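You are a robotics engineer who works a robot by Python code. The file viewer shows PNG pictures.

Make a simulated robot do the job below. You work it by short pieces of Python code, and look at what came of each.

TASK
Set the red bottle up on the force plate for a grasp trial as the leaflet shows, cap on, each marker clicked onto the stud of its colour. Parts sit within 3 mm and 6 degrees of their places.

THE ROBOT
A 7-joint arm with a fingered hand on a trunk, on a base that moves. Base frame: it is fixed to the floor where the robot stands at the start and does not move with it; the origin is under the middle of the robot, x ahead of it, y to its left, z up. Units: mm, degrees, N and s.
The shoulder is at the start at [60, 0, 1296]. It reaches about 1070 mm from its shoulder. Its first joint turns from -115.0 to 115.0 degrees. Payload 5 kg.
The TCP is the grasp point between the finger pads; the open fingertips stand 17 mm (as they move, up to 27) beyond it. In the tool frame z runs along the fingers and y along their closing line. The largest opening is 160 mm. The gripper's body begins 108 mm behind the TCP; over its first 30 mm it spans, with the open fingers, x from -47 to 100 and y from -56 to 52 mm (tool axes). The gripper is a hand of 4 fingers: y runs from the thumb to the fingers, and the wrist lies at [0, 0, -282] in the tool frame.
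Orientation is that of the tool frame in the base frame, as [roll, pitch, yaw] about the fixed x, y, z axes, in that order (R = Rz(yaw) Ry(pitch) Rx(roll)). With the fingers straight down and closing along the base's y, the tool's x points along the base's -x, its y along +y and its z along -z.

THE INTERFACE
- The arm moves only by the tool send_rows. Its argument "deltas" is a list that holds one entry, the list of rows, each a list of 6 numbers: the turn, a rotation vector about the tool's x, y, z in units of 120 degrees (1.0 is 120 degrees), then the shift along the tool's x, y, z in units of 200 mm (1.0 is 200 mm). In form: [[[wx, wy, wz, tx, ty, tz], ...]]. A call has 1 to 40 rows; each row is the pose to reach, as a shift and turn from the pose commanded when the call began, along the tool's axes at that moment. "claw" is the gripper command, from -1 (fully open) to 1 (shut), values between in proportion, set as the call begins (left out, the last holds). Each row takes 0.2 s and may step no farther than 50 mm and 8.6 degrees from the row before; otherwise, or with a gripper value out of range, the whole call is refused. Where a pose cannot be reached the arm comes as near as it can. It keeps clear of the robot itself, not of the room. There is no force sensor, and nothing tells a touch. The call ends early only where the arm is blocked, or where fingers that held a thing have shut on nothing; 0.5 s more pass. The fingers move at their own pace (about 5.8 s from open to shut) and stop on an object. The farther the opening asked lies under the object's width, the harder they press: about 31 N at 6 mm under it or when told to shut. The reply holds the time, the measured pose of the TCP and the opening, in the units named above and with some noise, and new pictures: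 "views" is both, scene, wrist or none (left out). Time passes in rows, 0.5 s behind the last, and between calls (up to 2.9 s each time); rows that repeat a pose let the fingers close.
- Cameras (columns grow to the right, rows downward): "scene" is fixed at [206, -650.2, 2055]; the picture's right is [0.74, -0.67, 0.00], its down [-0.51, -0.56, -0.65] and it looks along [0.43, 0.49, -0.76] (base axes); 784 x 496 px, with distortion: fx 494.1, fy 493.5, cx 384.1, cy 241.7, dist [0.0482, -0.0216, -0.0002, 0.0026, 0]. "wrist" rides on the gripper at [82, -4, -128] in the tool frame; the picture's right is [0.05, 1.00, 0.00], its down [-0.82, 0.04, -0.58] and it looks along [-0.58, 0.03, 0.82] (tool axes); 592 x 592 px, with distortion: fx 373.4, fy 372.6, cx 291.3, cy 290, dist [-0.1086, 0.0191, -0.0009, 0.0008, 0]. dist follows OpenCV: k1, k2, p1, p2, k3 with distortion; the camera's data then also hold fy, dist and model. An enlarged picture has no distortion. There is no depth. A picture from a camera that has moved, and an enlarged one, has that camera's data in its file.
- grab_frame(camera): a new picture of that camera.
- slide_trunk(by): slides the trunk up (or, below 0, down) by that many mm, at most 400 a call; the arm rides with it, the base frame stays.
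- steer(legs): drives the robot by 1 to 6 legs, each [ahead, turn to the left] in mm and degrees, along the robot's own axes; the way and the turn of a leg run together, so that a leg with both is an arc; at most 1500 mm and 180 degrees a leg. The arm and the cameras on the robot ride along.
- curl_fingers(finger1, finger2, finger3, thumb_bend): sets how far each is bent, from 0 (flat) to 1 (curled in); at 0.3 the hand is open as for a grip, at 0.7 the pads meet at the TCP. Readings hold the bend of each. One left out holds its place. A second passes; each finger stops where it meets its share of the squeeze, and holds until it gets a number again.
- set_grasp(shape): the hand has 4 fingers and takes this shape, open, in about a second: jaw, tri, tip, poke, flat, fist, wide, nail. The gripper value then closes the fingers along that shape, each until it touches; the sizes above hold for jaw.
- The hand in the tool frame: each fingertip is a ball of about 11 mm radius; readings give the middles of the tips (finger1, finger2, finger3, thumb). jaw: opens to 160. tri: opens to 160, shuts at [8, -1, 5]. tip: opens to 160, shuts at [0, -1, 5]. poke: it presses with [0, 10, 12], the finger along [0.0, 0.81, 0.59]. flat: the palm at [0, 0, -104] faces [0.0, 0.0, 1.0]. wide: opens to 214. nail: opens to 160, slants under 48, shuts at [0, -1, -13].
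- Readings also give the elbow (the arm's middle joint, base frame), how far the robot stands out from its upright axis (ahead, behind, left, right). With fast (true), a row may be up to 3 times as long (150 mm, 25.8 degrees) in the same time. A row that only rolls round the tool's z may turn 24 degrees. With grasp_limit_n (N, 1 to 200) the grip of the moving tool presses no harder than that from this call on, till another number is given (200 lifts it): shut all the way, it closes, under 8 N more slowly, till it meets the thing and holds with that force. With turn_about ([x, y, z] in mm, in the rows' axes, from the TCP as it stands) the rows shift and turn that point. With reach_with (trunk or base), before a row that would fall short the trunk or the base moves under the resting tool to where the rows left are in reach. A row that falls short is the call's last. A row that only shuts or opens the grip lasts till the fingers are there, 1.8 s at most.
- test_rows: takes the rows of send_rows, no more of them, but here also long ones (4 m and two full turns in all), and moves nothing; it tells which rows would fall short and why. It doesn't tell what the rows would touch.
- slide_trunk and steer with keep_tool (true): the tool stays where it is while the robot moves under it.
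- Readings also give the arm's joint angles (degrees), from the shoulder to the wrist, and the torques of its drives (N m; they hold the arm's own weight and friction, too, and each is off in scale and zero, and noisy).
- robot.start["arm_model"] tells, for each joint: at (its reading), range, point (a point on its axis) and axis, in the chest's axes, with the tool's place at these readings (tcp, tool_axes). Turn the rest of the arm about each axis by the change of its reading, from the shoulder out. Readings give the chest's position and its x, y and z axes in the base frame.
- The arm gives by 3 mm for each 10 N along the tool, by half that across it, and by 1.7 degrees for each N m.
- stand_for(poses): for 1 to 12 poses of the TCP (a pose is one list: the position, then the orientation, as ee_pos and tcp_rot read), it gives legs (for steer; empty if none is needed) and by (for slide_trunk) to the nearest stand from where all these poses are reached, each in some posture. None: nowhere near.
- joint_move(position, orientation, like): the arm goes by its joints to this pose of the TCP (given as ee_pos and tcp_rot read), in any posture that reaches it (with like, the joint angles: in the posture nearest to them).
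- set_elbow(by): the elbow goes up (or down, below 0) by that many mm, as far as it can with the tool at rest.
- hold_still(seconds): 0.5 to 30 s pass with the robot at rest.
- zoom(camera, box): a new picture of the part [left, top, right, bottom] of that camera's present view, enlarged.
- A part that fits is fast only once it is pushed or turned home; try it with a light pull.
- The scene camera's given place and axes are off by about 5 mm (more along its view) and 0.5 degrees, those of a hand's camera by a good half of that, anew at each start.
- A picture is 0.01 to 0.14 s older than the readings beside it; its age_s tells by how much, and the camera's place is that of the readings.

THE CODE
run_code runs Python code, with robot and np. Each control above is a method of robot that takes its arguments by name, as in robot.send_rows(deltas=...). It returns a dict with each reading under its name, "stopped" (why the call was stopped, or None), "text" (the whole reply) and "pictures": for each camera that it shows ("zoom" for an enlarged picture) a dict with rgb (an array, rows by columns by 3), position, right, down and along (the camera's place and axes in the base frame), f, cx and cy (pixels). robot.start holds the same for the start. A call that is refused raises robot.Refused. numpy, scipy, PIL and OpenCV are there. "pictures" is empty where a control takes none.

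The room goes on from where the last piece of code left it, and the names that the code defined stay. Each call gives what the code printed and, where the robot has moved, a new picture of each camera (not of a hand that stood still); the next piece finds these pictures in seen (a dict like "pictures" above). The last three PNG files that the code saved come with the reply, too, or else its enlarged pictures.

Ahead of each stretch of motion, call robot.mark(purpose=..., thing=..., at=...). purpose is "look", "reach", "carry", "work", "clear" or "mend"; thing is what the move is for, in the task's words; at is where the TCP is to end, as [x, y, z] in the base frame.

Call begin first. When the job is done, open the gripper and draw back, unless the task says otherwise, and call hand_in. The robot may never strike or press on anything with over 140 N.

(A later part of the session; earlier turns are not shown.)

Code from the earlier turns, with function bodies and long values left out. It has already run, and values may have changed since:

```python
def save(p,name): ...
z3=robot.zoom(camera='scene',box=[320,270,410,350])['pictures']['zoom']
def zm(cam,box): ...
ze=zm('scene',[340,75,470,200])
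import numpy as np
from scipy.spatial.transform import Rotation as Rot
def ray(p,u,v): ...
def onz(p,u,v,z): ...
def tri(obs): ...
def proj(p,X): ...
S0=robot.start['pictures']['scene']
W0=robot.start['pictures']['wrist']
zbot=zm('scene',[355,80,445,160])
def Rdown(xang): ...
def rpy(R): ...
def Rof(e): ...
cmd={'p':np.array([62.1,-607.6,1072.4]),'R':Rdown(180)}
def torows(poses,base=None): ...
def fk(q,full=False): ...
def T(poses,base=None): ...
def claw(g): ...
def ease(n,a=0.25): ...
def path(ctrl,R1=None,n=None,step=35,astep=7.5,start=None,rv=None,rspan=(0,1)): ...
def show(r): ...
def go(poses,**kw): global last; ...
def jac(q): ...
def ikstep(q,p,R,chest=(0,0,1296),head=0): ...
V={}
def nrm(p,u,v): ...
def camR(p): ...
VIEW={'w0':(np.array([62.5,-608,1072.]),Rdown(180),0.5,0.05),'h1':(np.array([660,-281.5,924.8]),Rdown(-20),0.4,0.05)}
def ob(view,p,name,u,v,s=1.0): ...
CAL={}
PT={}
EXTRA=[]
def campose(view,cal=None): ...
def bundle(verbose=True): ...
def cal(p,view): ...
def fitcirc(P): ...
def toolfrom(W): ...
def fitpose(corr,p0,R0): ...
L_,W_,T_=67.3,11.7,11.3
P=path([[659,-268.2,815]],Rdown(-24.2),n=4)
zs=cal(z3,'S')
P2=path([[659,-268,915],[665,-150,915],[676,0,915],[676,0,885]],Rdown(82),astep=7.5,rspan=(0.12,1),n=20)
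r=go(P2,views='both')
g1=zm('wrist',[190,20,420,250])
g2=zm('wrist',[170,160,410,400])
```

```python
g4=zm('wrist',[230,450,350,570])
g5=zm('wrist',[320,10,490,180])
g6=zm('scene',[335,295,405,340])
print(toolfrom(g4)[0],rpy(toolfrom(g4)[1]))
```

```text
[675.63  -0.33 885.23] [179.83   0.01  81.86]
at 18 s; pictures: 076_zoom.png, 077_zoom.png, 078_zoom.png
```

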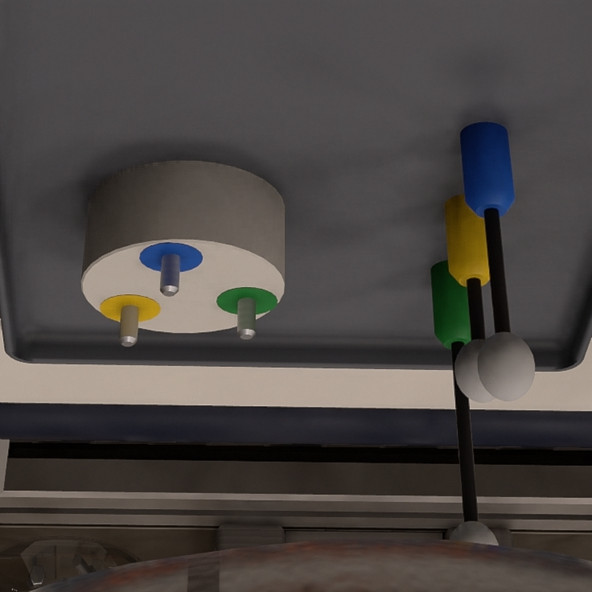

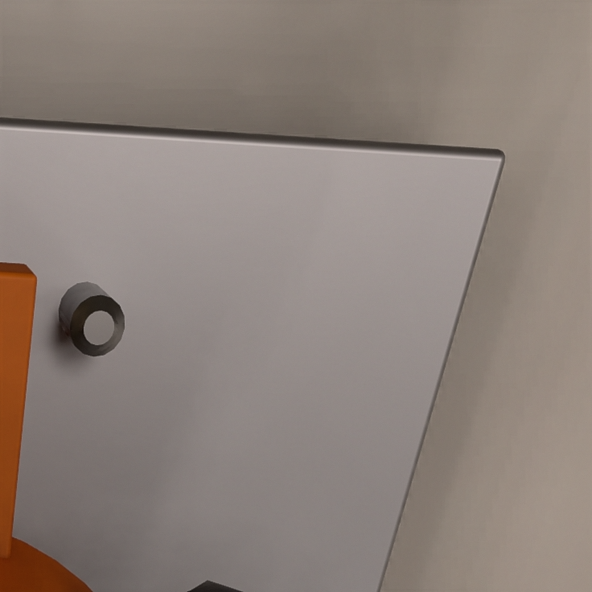

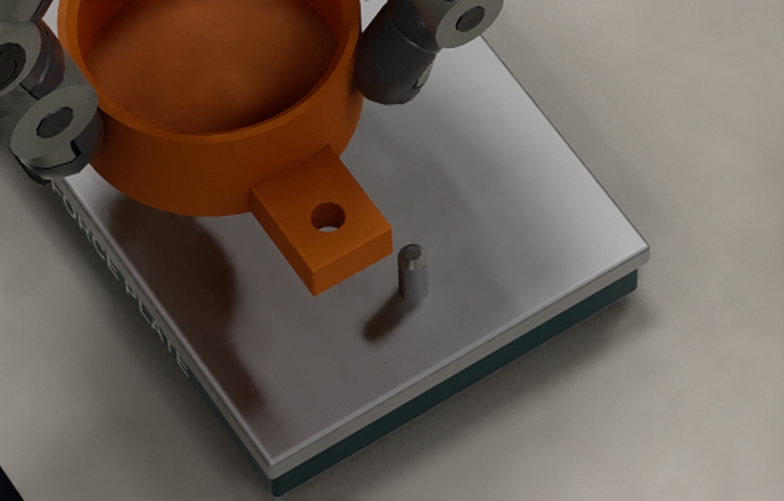

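```python
VIEW['p1']=(np.array([676.1,-0.1,884.9]),Rof([179.83,0.02,81.88]),0.4,0.05)
for k,c in {'ballB':(506,367),'studB':(170,291.5),'studY':(128.5,343),'studG':(247,335),'discB':(171,257.5),'discY':(130,308),'discG':(247,301)}.items(): ob('p1',g4,k,*c)
ob('p1',g5,'pinA',99,327.5);ob('S',z3,'pinA',310,133.5)
ob('p1',g5,'pc2',505,152,2);ob('S',z3,'pc2',388,70,1.5)
ob('p1',g1,'pc1',81,39,2);ob('S',z3,'pc1',183,180,1.5)
ob('S',z3,'pinB',435,298);ob('S',g6,'pinB',413,252);PT['pinB']=np.array([690,-55,828.])
EXTRA.append(lambda P,c:[(P['pinA'][2]-P['pinB'][2])/0.1,(np.linalg.norm(P['pinA']-P['pinB'])-np.linalg.norm(P['nh1']-P['nh2']))/0.3,(P['pc1'][2]-P['pc2'][2])/0.2])
ob('p1',g2,'@n3',214.5,496);ob('S:p1',g6,'@n3',314,271.5)
ob('p1',g2,'@n4',321.5,498.5);ob('S:p1',g6,'@n4',391.5,229.5)
bundle()
print([np.linalg.norm(PT[a]-PT[b]) for a,b in [('nh1','nh2'),('nc1','nc2'),('nc3','nc4'),('nc1','nc3'),('nc2','nc4'),('@n3','@n4')]])
w1_,w2_,s_=cal(g1,'p1'),cal(g2,'p1'),cal(g6,'S')
H_=np.linalg.norm(PT['nh1']-PT['nh2'])/2
corr=[(w1_,(L_,W_,T_),(177.5,166)),(w1_,(L_,-W_,T_),(349.5,175.5)),(w1_,(H_,0,T_),(260.5,262.5)),(w1_,(H_,0,0),(259,251)),(w2_,(-L_,W_,T_),(214.5,496)),(w2_,(-L_,-W_,T_),(321.5,498.5)),
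(s_,(-L_,W_,T_),(314,271.5)),(s_,(-L_,-W_,T_),(391.5,229.5)),(s_,(-H_,0,T_),(328,217.5))]
pn,Rn=fitpose(corr,np.array([676,0,861.]),Rot.from_euler('z',82,degrees=True).as_matrix())
pv,Rv=CAL['views']['p1']
print(pn,rpy(Rn),'tool',Rv.T@(pn-pv))
d=PT['pinA']-PT['pinB'];PC=(PT['pinA']+PT['pinB'])/2;PANG=np.degrees(np.arctan2(d[1],d[0]));print(PC,PANG)
```

```text
cost 10.6 scene [  0.06  -0.54 -10.62   0.16   0.01   0.1 ] mount [-0.49 -0.39  1.46 -0.22  0.25  0.2 ] sd [0.87 1.56 2.19 0.08 0.1  0.11] mp [  81.45   -4.46 -126.58]
  view w0 [ 0.07  0.1   0.05  0.   -0.01  0.01]
  view h1 [-0.03 -0.22  0.12 -0.01  0.01 -0.01]
  view h2 [ 0.1   0.17 -0.14  0.    0.    0.01]
  view p1 [-0.1  -0.01 -0.04  0.   -0.   -0.  ]
   @n3 [-65.99 -15.04  12.41] [0.72 0.58 2.67]
   @n4 [-66.25   8.59  12.97] [0.73 0.63 2.67]
   ballB [ 693.13 -359.74  845.56] [0.49 0.74 2.7 ]
   ballG [ 682.18 -438.73  859.27] [0.75 0.78 2.81]
   ballY [ 687.48 -399.27  831.67] [0.54 0.76 2.73]
   discB [ 607.49 -373.78  810.5 ] [0.49 0.65 2.71]
   discG [ 625.01 -401.87  810.49] [0.52 0.67 2.71]
   discY [ 592.05 -402.76  810.48] [0.52 0.66 2.71]
   nc1 [ 591.31 -269.21  801.53] [0.43 0.59 2.74]
   nc2 [ 718.48 -315.47  801.62] [0.51 0.75 2.75]
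   nc3 [ 599.62 -247.07  801.55] [0.44 0.61 2.75]
   nc4 [ 726.46 -293.54  801.55] [0.51 0.76 2.75]
   nh1 [ 606.7  -262.    801.56] [0.42 0.61 2.74]
   nh2 [ 711.43 -300.52  801.55] [0.49 0.74 2.75]
   pc1 [651.75  86.45 811.42] [0.87 0.72 3.07]
   pc2 [768.75  69.91 811.43] [1.3  0.73 3.08]
   pinA [706.86  55.11 830.72] [0.95 0.64 2.92]
   pinB [691.03 -55.38 830.71] [0.91 0.56 2.92]
   studB [ 607.56 -373.99  819.02] [0.49 0.66 2.71]
   studG [ 624.76 -401.75  819.04] [0.51 0.67 2.71]
   studY [ 592.08 -402.83  819.06] [0.52 0.66 2.71]
[np.float64(111.5885280833023), np.float64(135.3213509803637), np.float64(135.0910179995618), np.float64(23.653312296275665), np.float64(23.336103865401856), np.float64(23.640661894503136)]
resid [ 1.3   0.23 -0.39  1.12 -0.66  0.54 -0.56 -1.55  0.99 -0.1  -0.38 -0.12 -1.02  0.19 -0.02 -1.23  0.11  0.14]
[673.16   1.55 860.63] [ 0.71  0.28 81.67] tool [ 1.26 -3.11 24.22]
[698.95  -0.14 830.72] 81.84453587843886
at 18 s; pictures: none, as the robot has not moved
```

```python
r=go(path([[701.8,-1.7,874],[701.8,-1.7,859]],Rdown(82.15),n=6),views='both');V['p2']=r
i1=zm('wrist',[240,60,340,160])
i3=zm('scene',[335,295,405,340])
print(toolfrom(i1)[0],rpy(toolfrom(i1)[1]))
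iw=cal(i1,(pv+[25.8,-1.7,-26],Rof(r['tcp_rot'])));print(proj(iw,PT['pinA']))
print(proj(cal(i3,'S'),PT['pinB']+[0,0,4+T_]))
```

```text
stopped None | t 19.4 pos [703.1, -1.2, 859.0] rot [-180.0, 0.0, 82.3] gap 63.6
 cmd [701.8  -1.7 859. ] [180.     0.    82.15] tips [[30.4, 34.4, 5.4], [-0.1, 43.8, 6.4], [-30.4, 30.7, 6.2], [0.2, -49.8, 4.6]] bend [0.58, 0.53, 0.6, 0.51]
 q [14.0, 67.3, 21.8, 76.8, -43.7, 48.5, 13.9] tau [0.87, -29.16, 6.2, -7.82, -0.05, -0.18, 0.3] chest [1.0, -0.4, 1295.6] base [0.0, 1.2, -0.0]
 fk [703.34  -2.28 858.63] [179.91   0.01  82.32]
[702.65  -1.96 858.79] [179.8   -0.08  82.24]
[[302.53 294.46]]
[[411.6  219.97]]
at 19 s; pictures: scene, wrist, 080_zoom.png, 081_zoom.png
```

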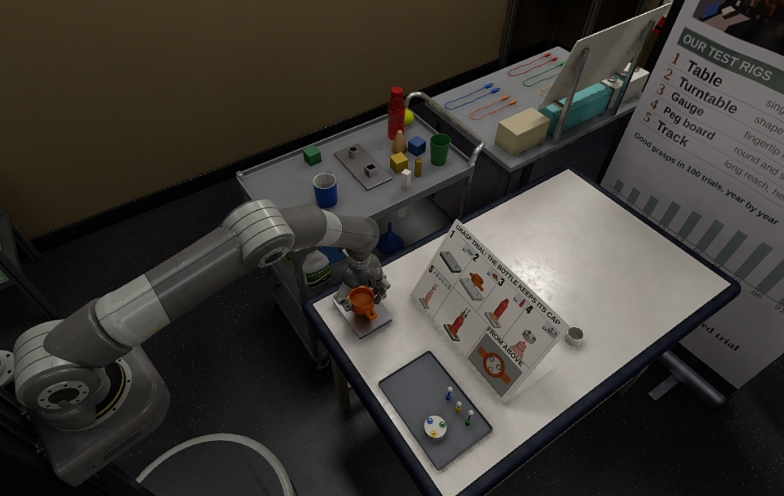

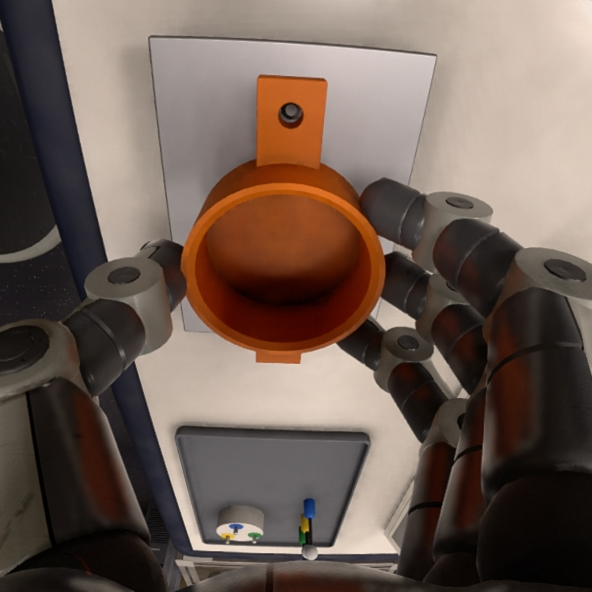

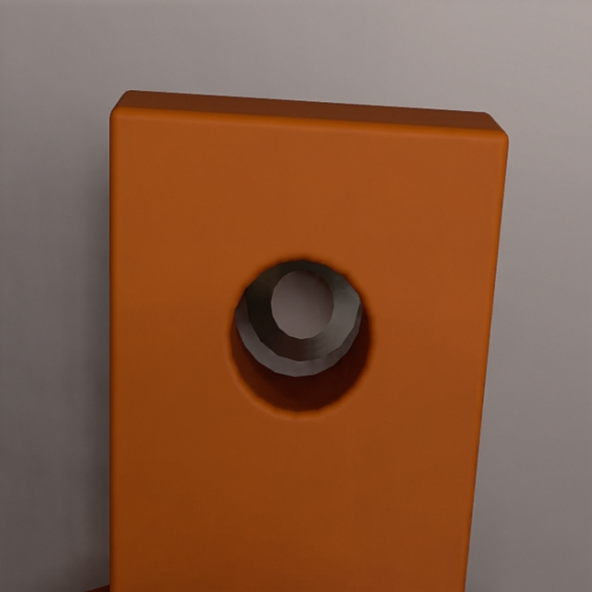

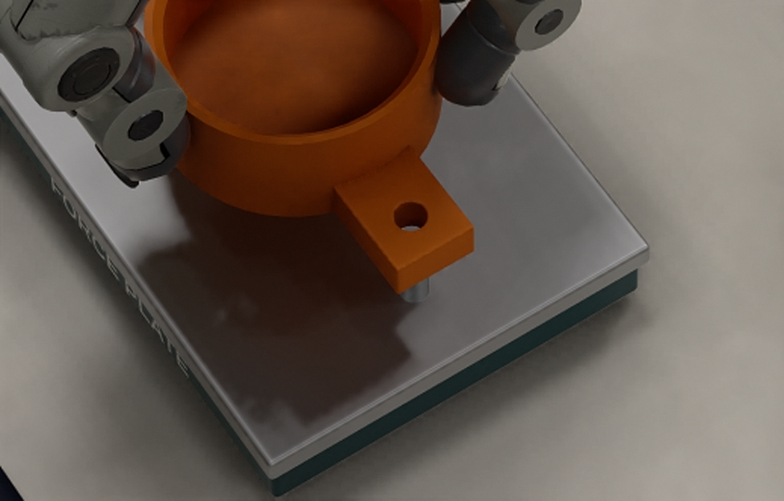

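```python
r=go(path([[701.6,-2.2,855],[701.6,-2.2,833.5]],n=8),views='both');V['p3']=r
j1=zm('wrist',[240,60,340,160])
j3=zm('scene',[335,295,405,340])
print(toolfrom(j1)[0],rpy(toolfrom(j1)[1]))
print(proj(cal(j3,'S'),[*PT['pinB'][:2],811.4+T_]))
```

```text
stopped None | t 21.4 pos [702.5, -1.8, 835.1] rot [179.7, -0.1, 82.2] gap 63.6
 cmd [701.6  -2.2 833.5] [180.     0.    82.15] tips [[30.4, 34.4, 5.4], [-0.1, 43.8, 6.4], [-30.4, 30.7, 6.2], [0.5, -51.0, 3.7]] bend [0.58, 0.53, 0.6, 0.51]
 q [13.5, 69.9, 21.1, 75.4, -43.6, 46.7, 14.5] tau [2.03, -26.78, 5.73, -6.38, -0.11, 0.02, 0.2] chest [0.5, -0.4, 1295.6] base [0.0, 1.2, -0.0]
 fk [702.9   -2.03 835.11] [179.74  -0.11  82.31]
[701.08  -2.12 835.09] [179.74  -0.16  82.28]
[[413.36 268.19]]
at 21 s; pictures: scene, wrist, 084_zoom.png, 085_zoom.png
```

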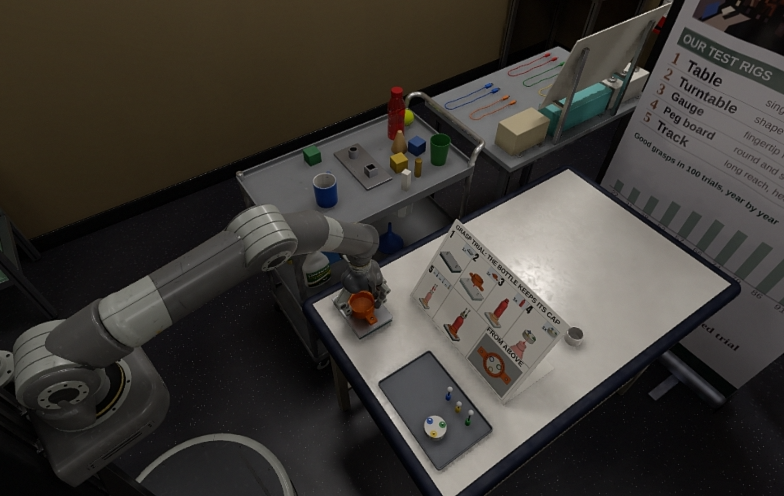

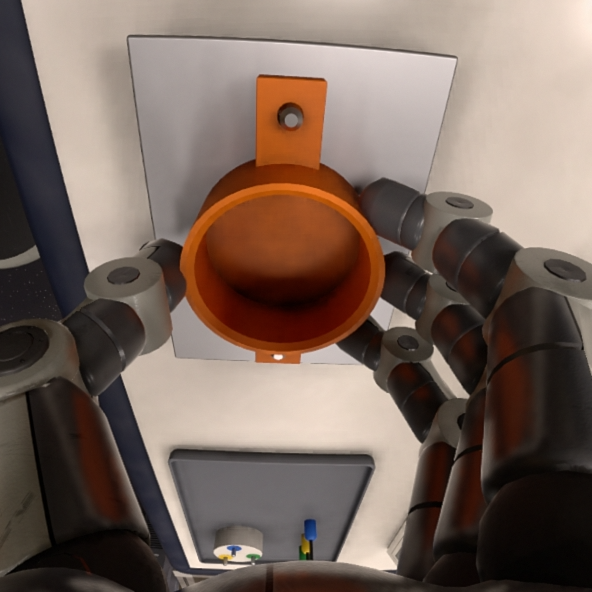

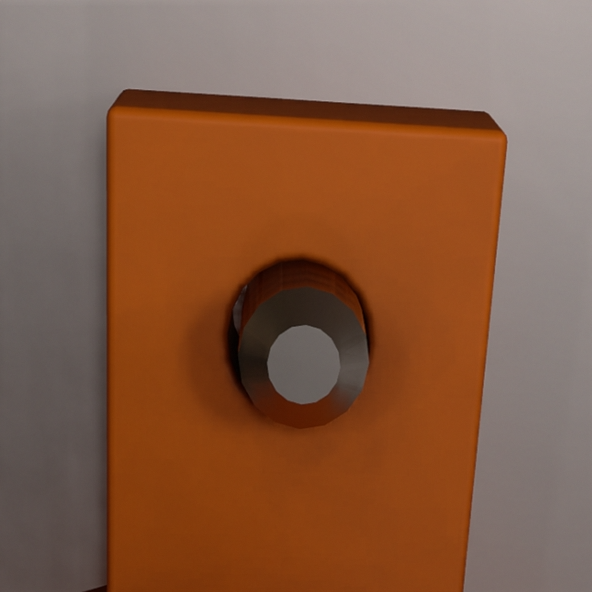

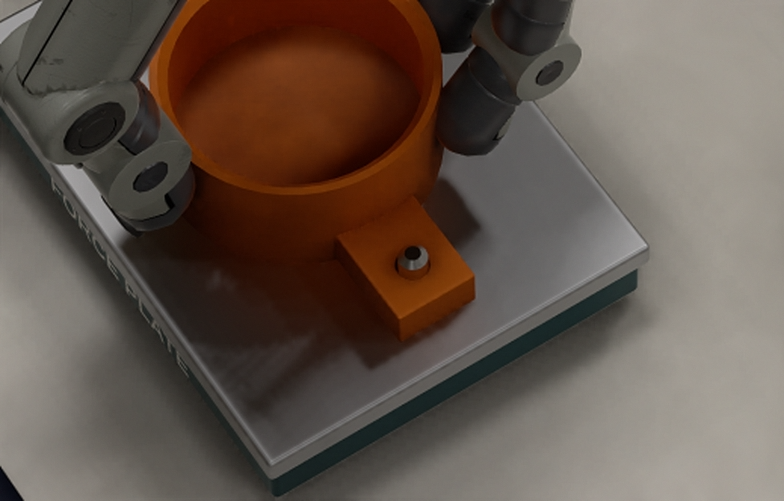

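```python
SC=cal(S0,'S');zb_=cal(zbot,'S');ze_=cal(ze,'S')
# tennis ball size
o,d1_=ray(zb_,432,184);o,d2_=ray(zb_,422,289);ang=np.arccos(d1_@d2_);D=33.5/np.sin(ang/2);dm=(d1_+d2_)/np.linalg.norm(d1_+d2_);print('ball',o+dm*D)
for zc_ in (800,830,860):
    print(zc_,{k:onz(ze_,*q,zc_).round(0).tolist()[:2] for k,q in {'bottle':(356,238),'cone':(369,295),'blue':(440,300),'cup':(525,345),'yellow':(367,368),'mug':(73,510),'ring':(185,325),'green':(20,340)}.items()},'ball',onz(zb_,426,236,zc_+33))
print('wall',[onz(SC,*q,0) for q in [(60,250),(150,215),(235,182)]],'ladder',[onz(SC,*q,0) for q in [(55,315),(35,262),(20,320)]])
w0=cal(W0,'w0');print('legs',[onz(w0,*q,0) for q in [(316,226),(466,256)]],'shelf',[onz(w0,*q,0) for q in [(168,160),(168,300)]], 'leg scene',onz(SC,343,408,0))
print('table edge',[onz(SC,*q,780) for q in [(304,305),(310,296),(423,495)]])
k1=zm('scene',[230,150,400,400])
k2=zm('scene',[375,80,435,150])
```

```text
ball [1415.86  566.11  853.01]
800 {'bottle': [1359.0, 562.0], 'cone': [1306.0, 485.0], 'blue': [1353.0, 432.0], 'cup': [1366.0, 327.0], 'yellow': [1229.0, 405.0], 'mug': [899.0, 440.0], 'ring': [1139.0, 572.0], 'green': [1005.0, 663.0]} ball [1436.    587.31  833.  ]
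830 {'bottle': [1332.0, 533.0], 'cone': [1280.0, 458.0], 'blue': [1326.0, 406.0], 'cup': [1339.0, 304.0], 'yellow': [1204.0, 380.0], 'mug': [882.0, 414.0], 'ring': [1117.0, 543.0], 'green': [986.0, 631.0]} ball [1405.9   557.02  863.  ]
860 {'bottle': [1304.0, 504.0], 'cone': [1253.0, 431.0], 'blue': [1299.0, 380.0], 'cup': [1311.0, 280.0], 'yellow': [1180.0, 355.0], 'mug': [866.0, 388.0], 'ring': [1095.0, 514.0], 'green': [967.0, 600.0]} ball [1375.81  526.73  893.  ]
wall [array([  54.97, 1795.27,    0.  ]), array([ 525.58, 1724.59,    0.  ]), array([1034.36, 1646.43,    0.  ])] ladder [array([-106.76, 1389.46,    0.  ]), array([ -70.12, 1797.17,    0.  ]), array([-238.83, 1471.57,    0.  ])]
legs [array([ 553.9 , -490.18,    0.  ]), array([645.31,  91.54,   0.  ])] shelf [array([ 340.28, -985.78,    0.  ]), array([  909.54, -1061.2 ,     0.  ])] leg scene [634.77  92.76   0.  ]
table edge [array([585.01, 143.72, 780.  ]), array([618.71, 158.49, 780.  ]), array([ 480.98, -478.54,  780.  ])]
at 21 s; pictures: 087_zoom.png, 088_zoom.png
```

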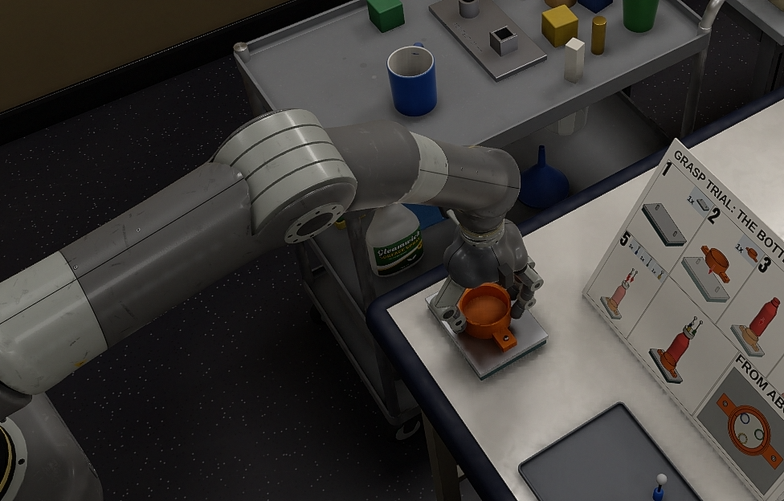

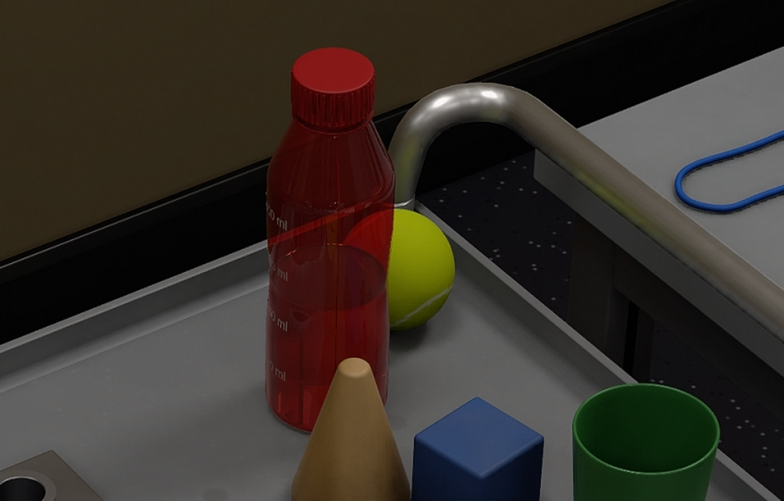

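```python
def Rside(az,tilt):
    a,t=np.radians([az,tilt]);z=np.array([np.cos(a)*np.cos(t),np.sin(a)*np.cos(t),-np.sin(t)]);x=np.array([np.cos(a)*np.sin(t),np.sin(a)*np.sin(t),np.cos(t)]);return np.stack([x,np.cross(z,x),z],1)
def simlegs(legs,st):
    x,y,h=st;tr=[]
    for a,t in legs:
        for i in range(50):
            h+=t/100;x+=a/50*np.cos(np.radians(h));y+=a/50*np.sin(np.radians(h));h+=t/100;tr.append((x,y,h))
    return np.array(tr)
legs=[[120,68],[355,0],[140,-63]];tr=simlegs(legs,(0,0,0));print(tr[-1],np.hypot(tr[:,0]-585,tr[:,1]-145).min(),np.hypot(tr[:,0]-665,tr[:,1]-305).min())
robot.mark(purpose='clear',thing='orange nest',at=[730,0,1070])
r=go([(cmd['p'],cmd['R'])],claw=claw(95))
P3=path([[701.6,-2.2,980],[730,0,1070]],Rside(0,15),rspan=(0.22,1),astep=8)
print(len(P3),T(P3))
```

```text
[333.69 471.53   5.  ] 412.0400632843551 370.80519604136293
stopped None | t 22.8 pos [701.8, -2.8, 834.4] rot [179.8, -0.1, 82.4] gap 95.1
 cmd [701.6  -2.2 833.5] [180.     0.    82.15] tips [[30.1, 58.1, 6.7], [0.2, 57.6, 6.1], [-30.7, 57.6, 7.5], [-0.4, -61.3, 3.9]] bend [0.46, 0.46, 0.46, 0.47]
 q [13.5, 70.1, 21.0, 75.2, -43.7, 46.9, 14.4] tau [1.34, -29.95, 6.46, -7.31, -0.07, -0.12, 0.23] chest [0.9, -0.5, 1295.6] base [0.0, 1.2, -0.0]
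 fk [702.54  -3.74 833.27] [179.92   0.05  82.28]
23 every row is in reach
at 23 s; pictures: scene, wrist
```

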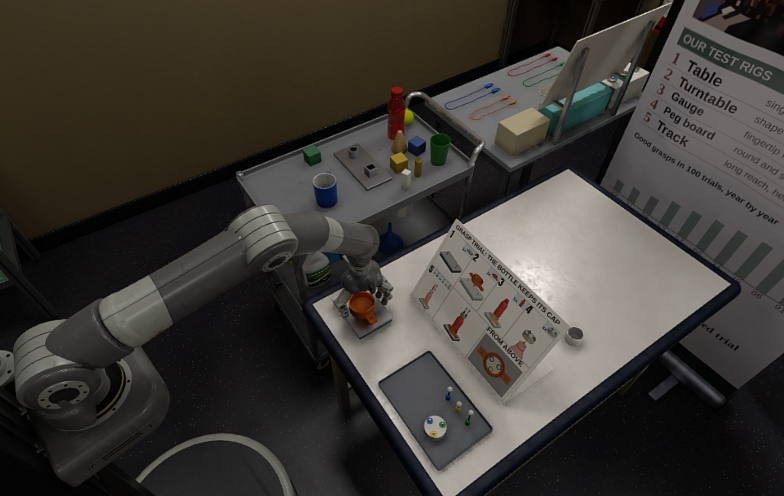

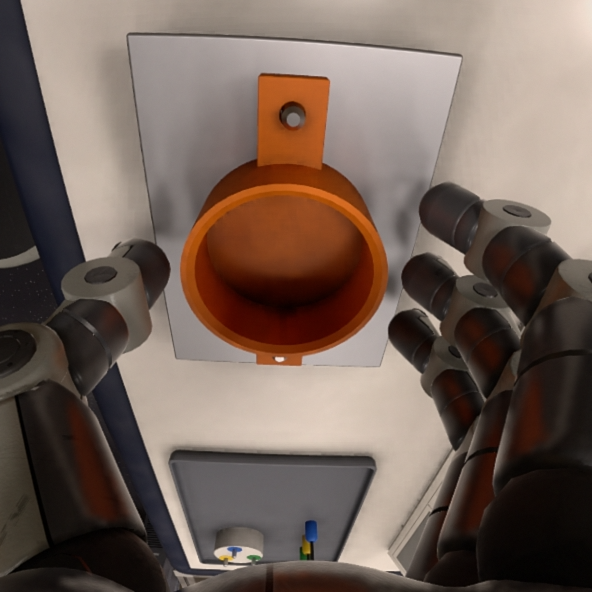

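```python
V['p4']=last
m0=zm('wrist',[110,20,480,390]);print(toolfrom(m0)[0],rpy(toolfrom(m0)[1]))
r=go(P3,claw=claw(125),views='both');V['t1']=r
m1=zm('wrist',[190,370,400,580]);print(toolfrom(m1)[0],rpy(toolfrom(m1)[1]))
```

```text
[701.61  -2.33 832.85] [179.9   -0.04  82.22]
stopped None | t 27.7 pos [730.2, 0.1, 1069.7] rot [-178.9, -74.9, -1.0] gap 124.7
 cmd [ 730.    0. 1070.] [180. -75.   0.] tips [[30.2, 73.3, 6.6], [-0.4, 71.9, 7.0], [-29.3, 73.0, 6.5], [0.3, -74.4, 3.8]] bend [0.39, 0.39, 0.39, 0.39]
 q [40.7, 60.8, 42.7, 125.6, 18.0, -78.6, 75.0] tau [1.62, -20.47, 10.36, -2.62, -1.33, -1.7, 0.23] chest [0.1, -0.4, 1295.6] base [0.0, 1.2, -0.0]
 fk [ 730.9    -0.86 1070.18] [-178.91  -74.97   -1.04]
[ 730.12   -1.18 1068.46] [-178.98  -74.95   -0.99]
at 28 s; pictures: scene, wrist, 092_zoom.png, 094_zoom.png
```

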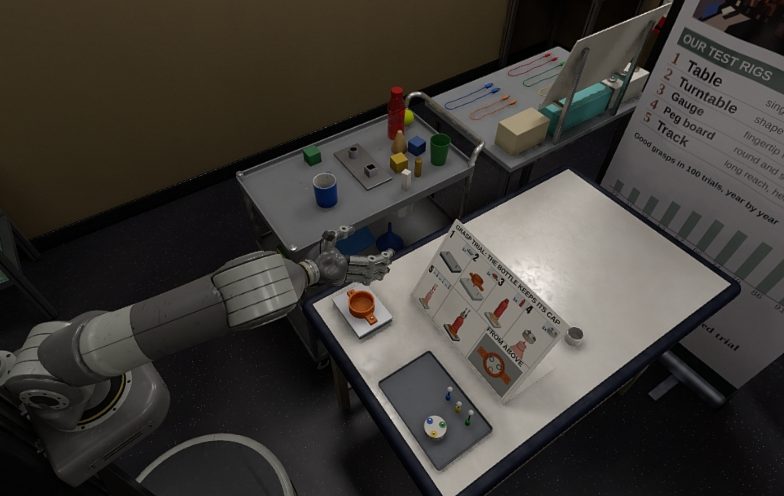

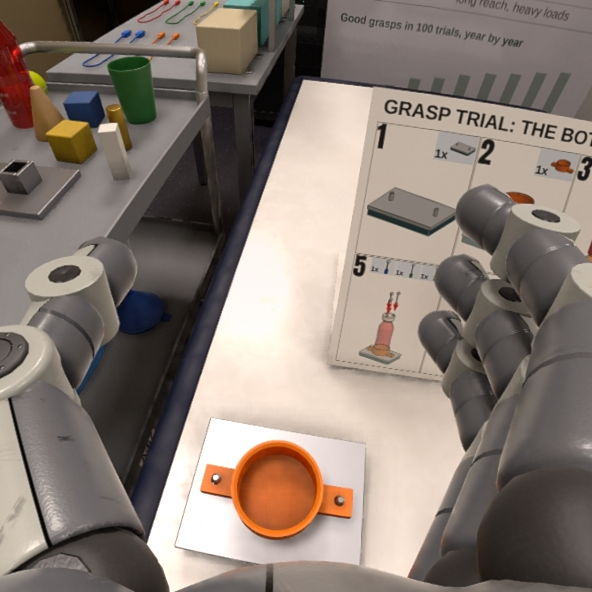

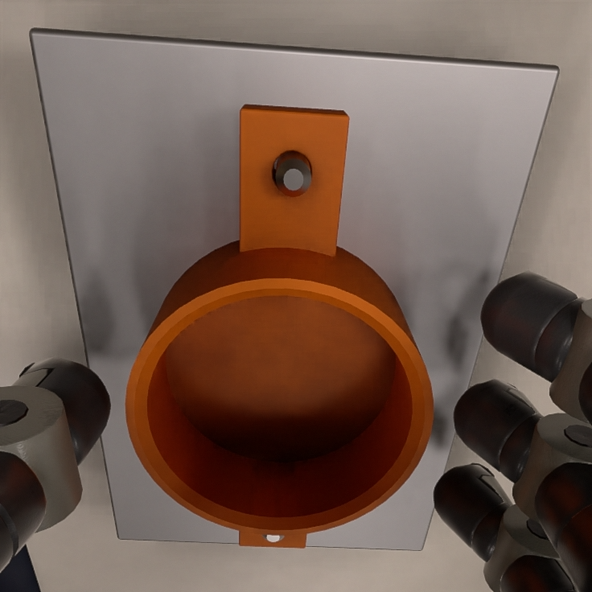

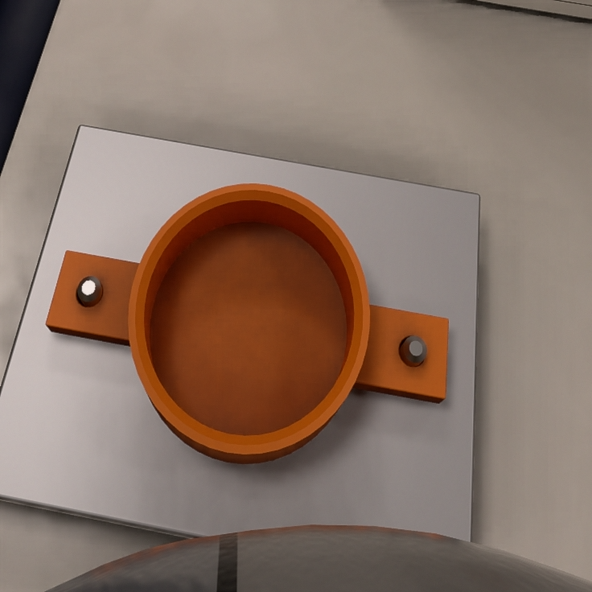

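```python
m2=zm('wrist',[0,20,190,210])
m3=zm('wrist',[325,245,455,375])
m4=zm('scene',[325,275,405,345])
```

```text
at 28 s; pictures: 096_zoom.png, 097_zoom.png, 098_zoom.png
```

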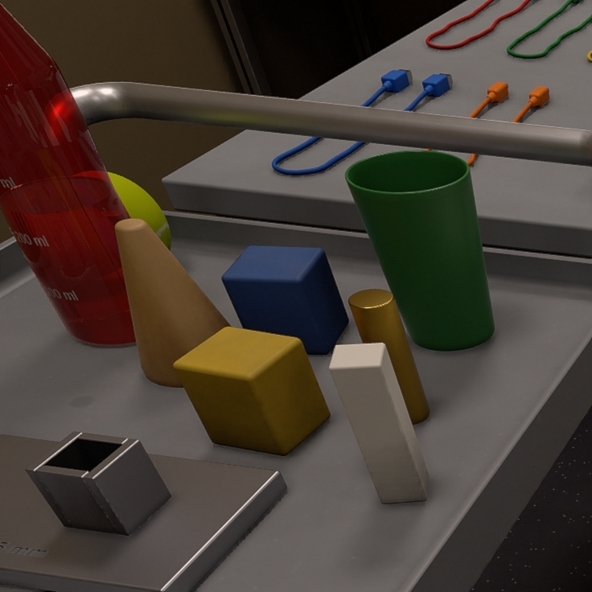

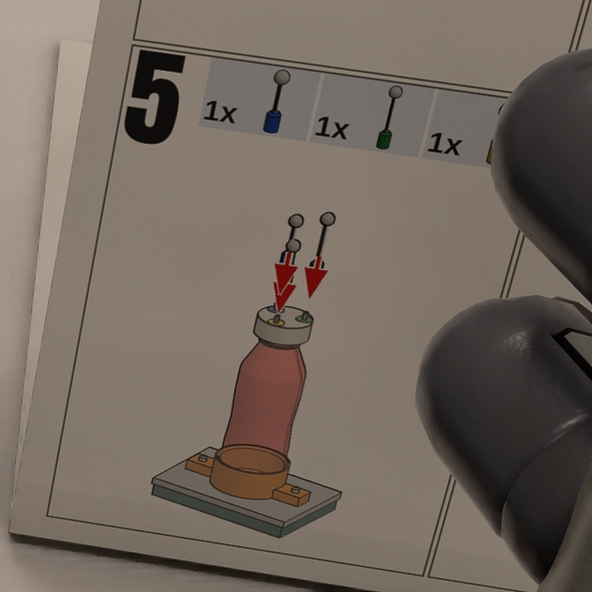

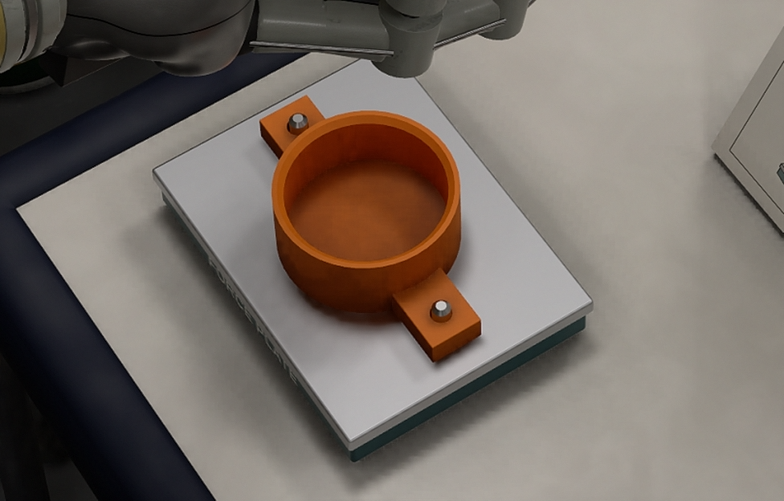

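```python
def viewpose(r,*zs):
    ps=[np.array(r['ee_pos'])];Rs=[Rof(r['tcp_rot'])]
    for W in ([r['pictures']['wrist']] if 'wrist' in r['pictures'] else [])+list(zs):
        p,R=toolfrom(W)
        if all(np.linalg.norm(p-q)>0.05 for q in ps): ps.append(p);Rs.append(R)
    return np.mean(ps,0),Rot.from_matrix(Rs).mean().as_matrix()
p_,R_=viewpose(V['t1'],m1);VIEW['t1']=((p_+cmd['p'])/2,R_,0.45,0.05)
p_,R_=viewpose(V['p4'],m0);VIEW['p4']=(p_,R_,0.5,0.06)
ob('t1',m1,'pinA',89,287);ob('t1',m1,'pinB',415.5,348);ob('t1',m1,'pc2',79.5,124.5);ob('t1',m1,'pc3',480,194.5)
ob('S',z3,'pc3',568,296,1.5);ob('S',z3,'pc4',356,418,1.5)
ob('p4',m0,'pinA',293.5,179.5);ob('p4',m0,'pinB',273.5,539);ob('p4',m0,'pc1',30,30.5,1.5);ob('p4',m0,'pc2',559,68,1.5);ob('p4',m0,'pc3',422.5,550);ob('p4',m0,'pc4',118,539.5)
ob('t1',m2,'cone',130,224,2);ob('S',k2,'cone',353.5,366,2)
ob('t1',m2,'brass',371,298);ob('S',ze,'brass',447,342)
ob('t1',m2,'white',360,355);ob('S',ze,'white',397,389)
ob('t1',m2,'peg',280,472);ob('S',ze,'peg',341,412)
bundle()
zb_=cal(k2,'S');mw=cal(m2,'t1')
print('white foot',tri([(mw,426,500),(cal(ze,'S'),397,466)]))
for z in (815,825,835): print(z,onz(zb_,327,393,z),np.linalg.norm(onz(zb_,265,393,z)-onz(zb_,389,393,z)),proj(mw,onz(zb_,327,393,z)))
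for z in (843,845,847): print(z,fitcirc([onz(cal(m1,'t1'),*q,z) for q in [(129,318),(369.5,320),(253,183.5),(246,454.5)]]),fitcirc([onz(cal(m0,'p4'),*q,z) for q in [(126,402),(434,405),(283,278.5),(279,531.5)]]))
```

```text
cost 16.2 scene [-0.39 -0.71 -7.62  0.02  0.07  0.19] mount [ 0.28 -3.52  5.21 -0.22  0.14  0.22] sd [0.57 0.64 0.62 0.07 0.07 0.1 ] mp [  81.88   -3.72 -121.71]
  view w0 [ 0.03  0.14  0.12  0.01 -0.01  0.01]
  view h1 [-0.07 -0.27  0.09 -0.01  0.01 -0.01]
  view h2 [ 0.14  0.27 -0.21  0.    0.    0.01]
  view p1 [ 0.1  -0.19 -0.03 -0.01 -0.01 -0.01]
  view t1 [ 0.04 -0.04  0.1  -0.   -0.01  0.02]
  view p4 [-0.33  0.22 -0.04  0.01  0.   -0.01]
   @n3 [-65.94 -14.71  17.65] [0.65 0.45 0.93]
   @n4 [-66.25   8.98  18.25] [0.64 0.47 0.92]
   ballB [ 693.23 -360.36  840.42] [0.41 0.58 0.72]
   ballG [ 682.22 -439.31  854.16] [0.69 0.67 0.94]
   ballY [ 687.53 -399.88  826.55] [0.46 0.62 0.8 ]
   brass [1201.03  274.63  923.14] [3.1  2.18 1.94]
   cone [1256.14  430.4   934.29] [3.86 3.51 2.59]
   discB [ 607.46 -374.25  805.37] [0.44 0.55 0.74]
   discG [ 624.99 -402.39  805.35] [0.46 0.57 0.75]
   discY [ 591.96 -403.23  805.36] [0.47 0.56 0.75]
   nc1 [ 591.43 -269.58  796.28] [0.38 0.47 0.78]
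   nc2 [ 718.65 -316.09  796.36] [0.44 0.57 0.79]
   nc3 [ 599.76 -247.39  796.3 ] [0.4  0.48 0.79]
   nc4 [ 726.67 -294.15  796.29] [0.44 0.57 0.8 ]
   nh1 [ 606.86 -262.39  796.31] [0.36 0.47 0.77]
   nh2 [ 711.6  -301.11  796.3 ] [0.42 0.56 0.79]
   pc1 [652.47  86.63 805.41] [0.69 0.55 1.22]
   pc2 [769.93  69.83 805.41] [0.82 0.52 1.23]
   pc3 [747.28 -87.26 805.22] [0.61 0.56 1.01]
   pc4 [629.97 -69.97 805.9 ] [0.58 0.65 1.01]
   peg [1114.99  317.    864.16] [3.41 2.8  2.72]
   pinA [707.78  55.11 824.77] [0.61 0.47 0.88]
   pinB [691.83 -55.39 824.77] [0.51 0.4  0.88]
   studB [ 607.53 -374.46  813.91] [0.45 0.56 0.74]
   studG [ 624.75 -402.26  813.92] [0.45 0.57 0.74]
   studY [ 592.   -403.29  813.96] [0.47 0.57 0.74]
   white [1118.01  250.48  932.13] [2.83 2.03 1.89]
white foot (array([1111.65,  239.85,  853.16]), [1.1409528781191012, 1.1409528781188456])
815 [1339.37  537.76  815.  ] 70.26766680000263 [[122.4  348.27]]
825 [1330.25  528.21  825.  ] 69.70383064313197 [[122.18 341.22]]
835 [1321.13  518.65  835.  ] 69.1399944862613 [[121.94 333.89]]
843 (array([699.  ,   0.28]), np.float64(38.46058172028879)) (array([700.07,   2.97]), np.float64(37.35803303718036))
845 (array([698.61,   0.3 ]), np.float64(38.23256948570842)) (array([700.22,   4.33]), np.float64(36.69327298270881))
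847 (array([698.23,   0.31]), np.float64(38.00455725114002)) (array([700.36,   5.68]), np.float64(36.02851292823501))
at 28 s; pictures: none, as the robot has not moved
```

```python
for z in (838,839,840): print(z,fitcirc([onz(cal(m1,'t1'),*q,z) for q in [(129,318),(369.5,320),(253,183.5),(246,454.5)]]),fitcirc([onz(cal(m0,'p4'),*q,z) for q in [(126,402),(434,405),(283,278.5),(279,531.5)]]))
legs=[[110,70],[345,0],[125,-67]];print(simlegs(legs,(0,0,0))[-1])
robot.mark(purpose='reach',thing='red bottle',at=[1304,500,989])
def resync(r):
    global last
    last=r;cmd['p']=np.array(r['ee_pos'],float);cmd['R']=Rof(r['tcp_rot']);show(r)
r=robot.steer(legs=legs);resync(r);print(r['text'][:300]);V['c1']=r
n1=zm('wrist',[140,0,440,300]);print(toolfrom(n1)[0],rpy(toolfrom(n1)[1]))
```

```text
838 (array([699.96,   0.25]), np.float64(39.03061230671615)) (array([699.7 ,  -0.42]), np.float64(39.01993317335796))
839 (array([699.77,   0.25]), np.float64(38.91660618943375)) (array([699.78,   0.26]), np.float64(38.6875531461277))
840 (array([699.58,   0.26]), np.float64(38.802600072147584)) (array([699.85,   0.94]), np.float64(38.35517311888789))
[297.46 453.63   3.  ]
stopped None | t 35.9 pos [1025.0, 493.8, 1069.6] rot [-179.1, -74.9, 2.3] gap 124.7
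 cmd [1025.   493.8 1069.6] [-179.1  -74.9    2.3] tips [[30.2, 73.3, 6.6], [-0.4, 71.9, 7.0], [-29.3, 73.0, 6.5], [0.3, -74.4, 3.8]] bend [0.39, 0.39, 0.39, 0.39]
 q [40.7, 60.9, 42.7, 125.7, 18.0, -78.8, 75.0] tau [1.17, -20.62, 10.46, -2.79, -1.13, -1.75, 0.14] chest [296.7, 456.0, 1295.5] base [293.5, 457.3, 2.8]
 fk [1025.7   492.9  1069.48] [-179.07  -74.97    2.06]
time_s: 35.9
ee_pos: [1025.0, 493.8, 1069.6]
tcp_rot: [-179.1, -74.9, 2.3]
finger_gap: 124.7
shape: jaw
bend: [0.39, 0.39, 0.39, 0.39]
fingertips: [[30.2, 73.3, 6.6], [-0.4, 71.9, 7.0], [-29.3, 73.0, 6.5], [0.3, -74.4, 3.8]]
joint angles: [40.7, 60.9, 42.7, 125.7, 18.0, -78.8, 75.0]
joint torques: [
[1025.42  491.33 1069.79] [-179.32  -75.07    2.3 ]
at 36 s; pictures: scene, wrist, 100_zoom.png
```

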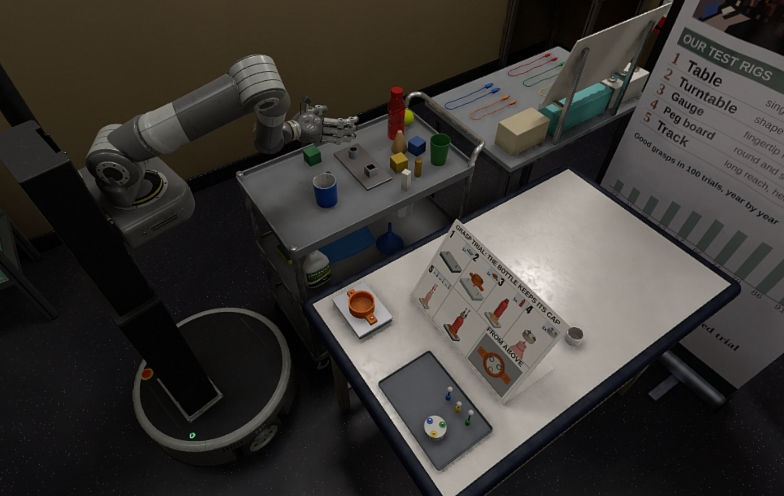

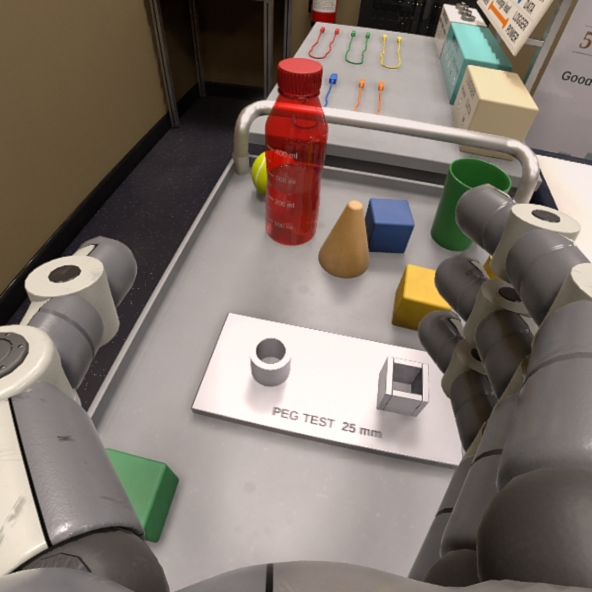

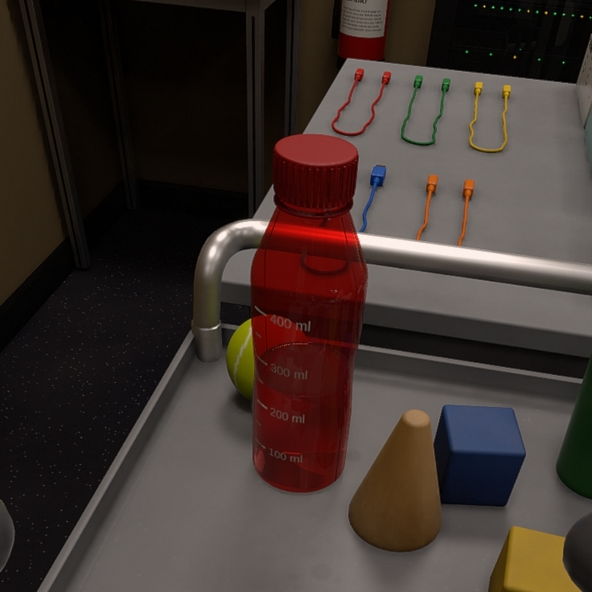

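```python
p_,R_=viewpose(V['c1'],n1,seen['wrist']);VIEW['c1']=(p_,R_,1.0,0.1)
ob('c1',n1,'cap0',316,151);ob('S',k2,'cap0',333.5,70.5)
ob('c1',n1,'cone',416.5,416.5,1.5)
bundle(['c1','cap0','cone','pinA','pinB'])
nw=cal(n1,'c1');B0=PT['cap0'].copy()
def profile(p,ax,uv):
    o,d=ray(p,*uv);t=((ax[:2]-o[:2])@d[:2])/(d[:2]@d[:2]);X=o+t*d;return round(float(X[2]),1),round(float(np.cross(np.r_[d[:2],0]/np.linalg.norm(d[:2]),np.r_[X[:2]-ax[:2],0])[2]),1)
for a,b in [((274,152),(358,156)),((273,185),(355,189)),((251,275),(367,280)),((252,320),(361,325)),((254,365),(354,370)),((253,410),(351,415)),((252,455),(347,460))]:
    print(profile(nw,B0,a),profile(nw,B0,b))
for z in (850,854,858): print(z,onz(nw,298,492,z)-B0)
# commanded pose: the hand's pose before the drive, carried along with the base
hd=2.9
cmd['p']=CAL['views']['c1'][0].copy();cmd['R']=Rot.from_euler('z',Rot.from_matrix(R_@VIEW['t1'][1].T).as_rotvec(degrees=True)[2],degrees=True).as_matrix()@Rside(0,15)
print(cmd['p'],rpy(cmd['R']))
print(T([([1200,500,1010],Rside(0,12)),([1308,500,985],Rside(0,12)),([1300,500,1080],Rside(0,12))]))
print(ikstep(last['joint angles'],[1308,500,985],Rside(0,12),last['chest position'],2.9))
```

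```text
cost 16.5 scene [-0.58 -0.27 -8.17  0.05  0.09  0.21] mount [ 0.37 -3.52  5.17 -0.21  0.14  0.24] sd [0.55 0.64 0.6  0.07 0.07 0.09] mp [  81.9    -3.63 -121.75]
  view c1 [-0.21  0.03 -0.19  0.    0.01 -0.  ]
   cap0 [1304.16  500.39 1054.62] [2.09 1.34 1.35]
   cone [1257.49  431.03  934.2 ] [1.91 1.33 1.45]
   pinA [707.89  55.12 824.8 ] [0.58 0.45 0.88]
   pinB [691.91 -55.4  824.8 ] [0.49 0.39 0.87]
(1053.3, 20.8) (1054.0, -21.0)
(1038.1, 21.1) (1038.7, -21.2)
(990.8, 32.8) (992.1, -33.1)
(963.2, 32.5) (964.3, -32.9)
(932.3, 31.5) (933.1, -32.1)
(897.7, 32.4) (898.6, -33.8)
(858.4, 33.5) (859.3, -35.0)
850 [ -29.42   -1.83 -204.62]
854 [ -33.61   -1.93 -200.62]
858 [ -37.8    -2.02 -196.62]
[1025.    492.59 1069.51] [180.   -75.     3.03]
every row is in reach
(array([ 16.38,  86.79,  34.42,  57.28,   7.36, -43.24,  68.41]), np.float64(0.0072389986934024994), array([ 739.21,  390.51, 1284.66]))
at 36 s; pictures: scene, wrist
```

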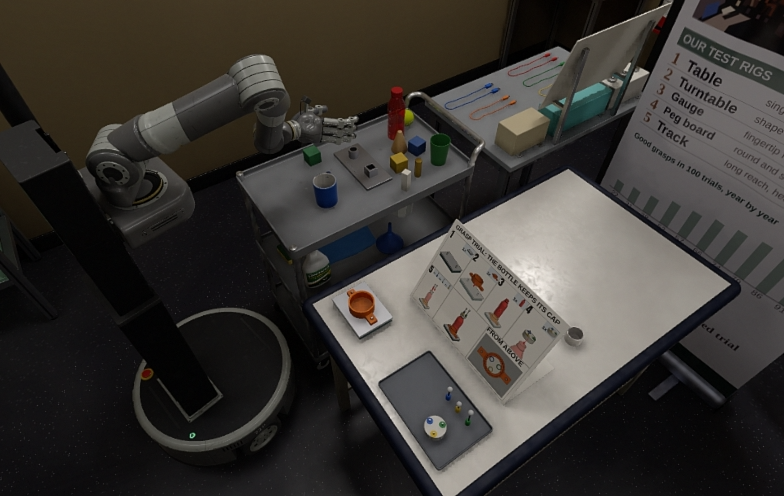

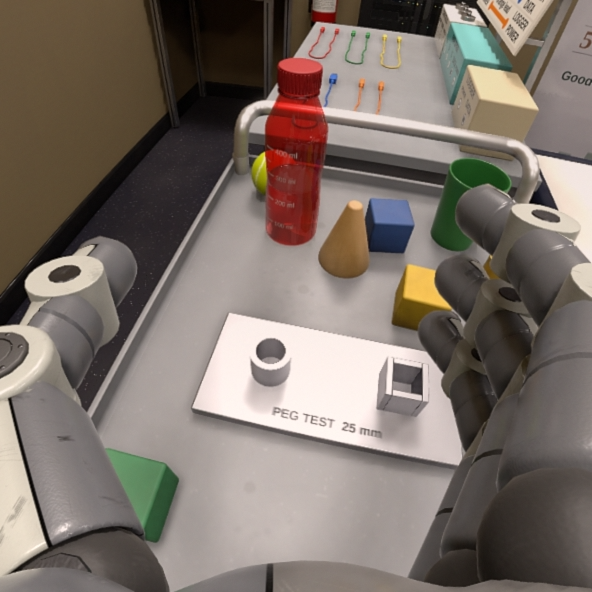

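```python
robot.mark(purpose='reach',thing='red bottle',at=[1301,500,983])
P=path([[1200,497,1055],[1301,500,983]],Rside(2,15),step=22)
r=go(P,views='both');V['c2']=r
o1=zm('scene',[340,80,450,170])
```

```text
stopped None | t 39.9 pos [1301.1, 502.0, 983.3] rot [-179.3, -75.1, 1.3] gap 124.7
 cmd [1301.  500.  983.] [180. -75.   2.] tips [[30.2, 73.3, 6.6], [-0.4, 71.9, 7.0], [-29.3, 73.0, 6.5], [0.3, -74.4, 3.8]] bend [0.39, 0.39, 0.39, 0.39]
 q [18.1, 85.0, 35.1, 60.0, 5.9, -39.4, 66.7] tau [1.6, -32.04, 9.05, -7.73, -0.8, -1.49, 0.25] chest [296.7, 455.9, 1295.5] base [293.5, 457.3, 2.8]
 fk [1301.5   501.41  983.33] [-179.36  -75.11    1.45]
at 40 s; pictures: scene, wrist, 105_zoom.png
```

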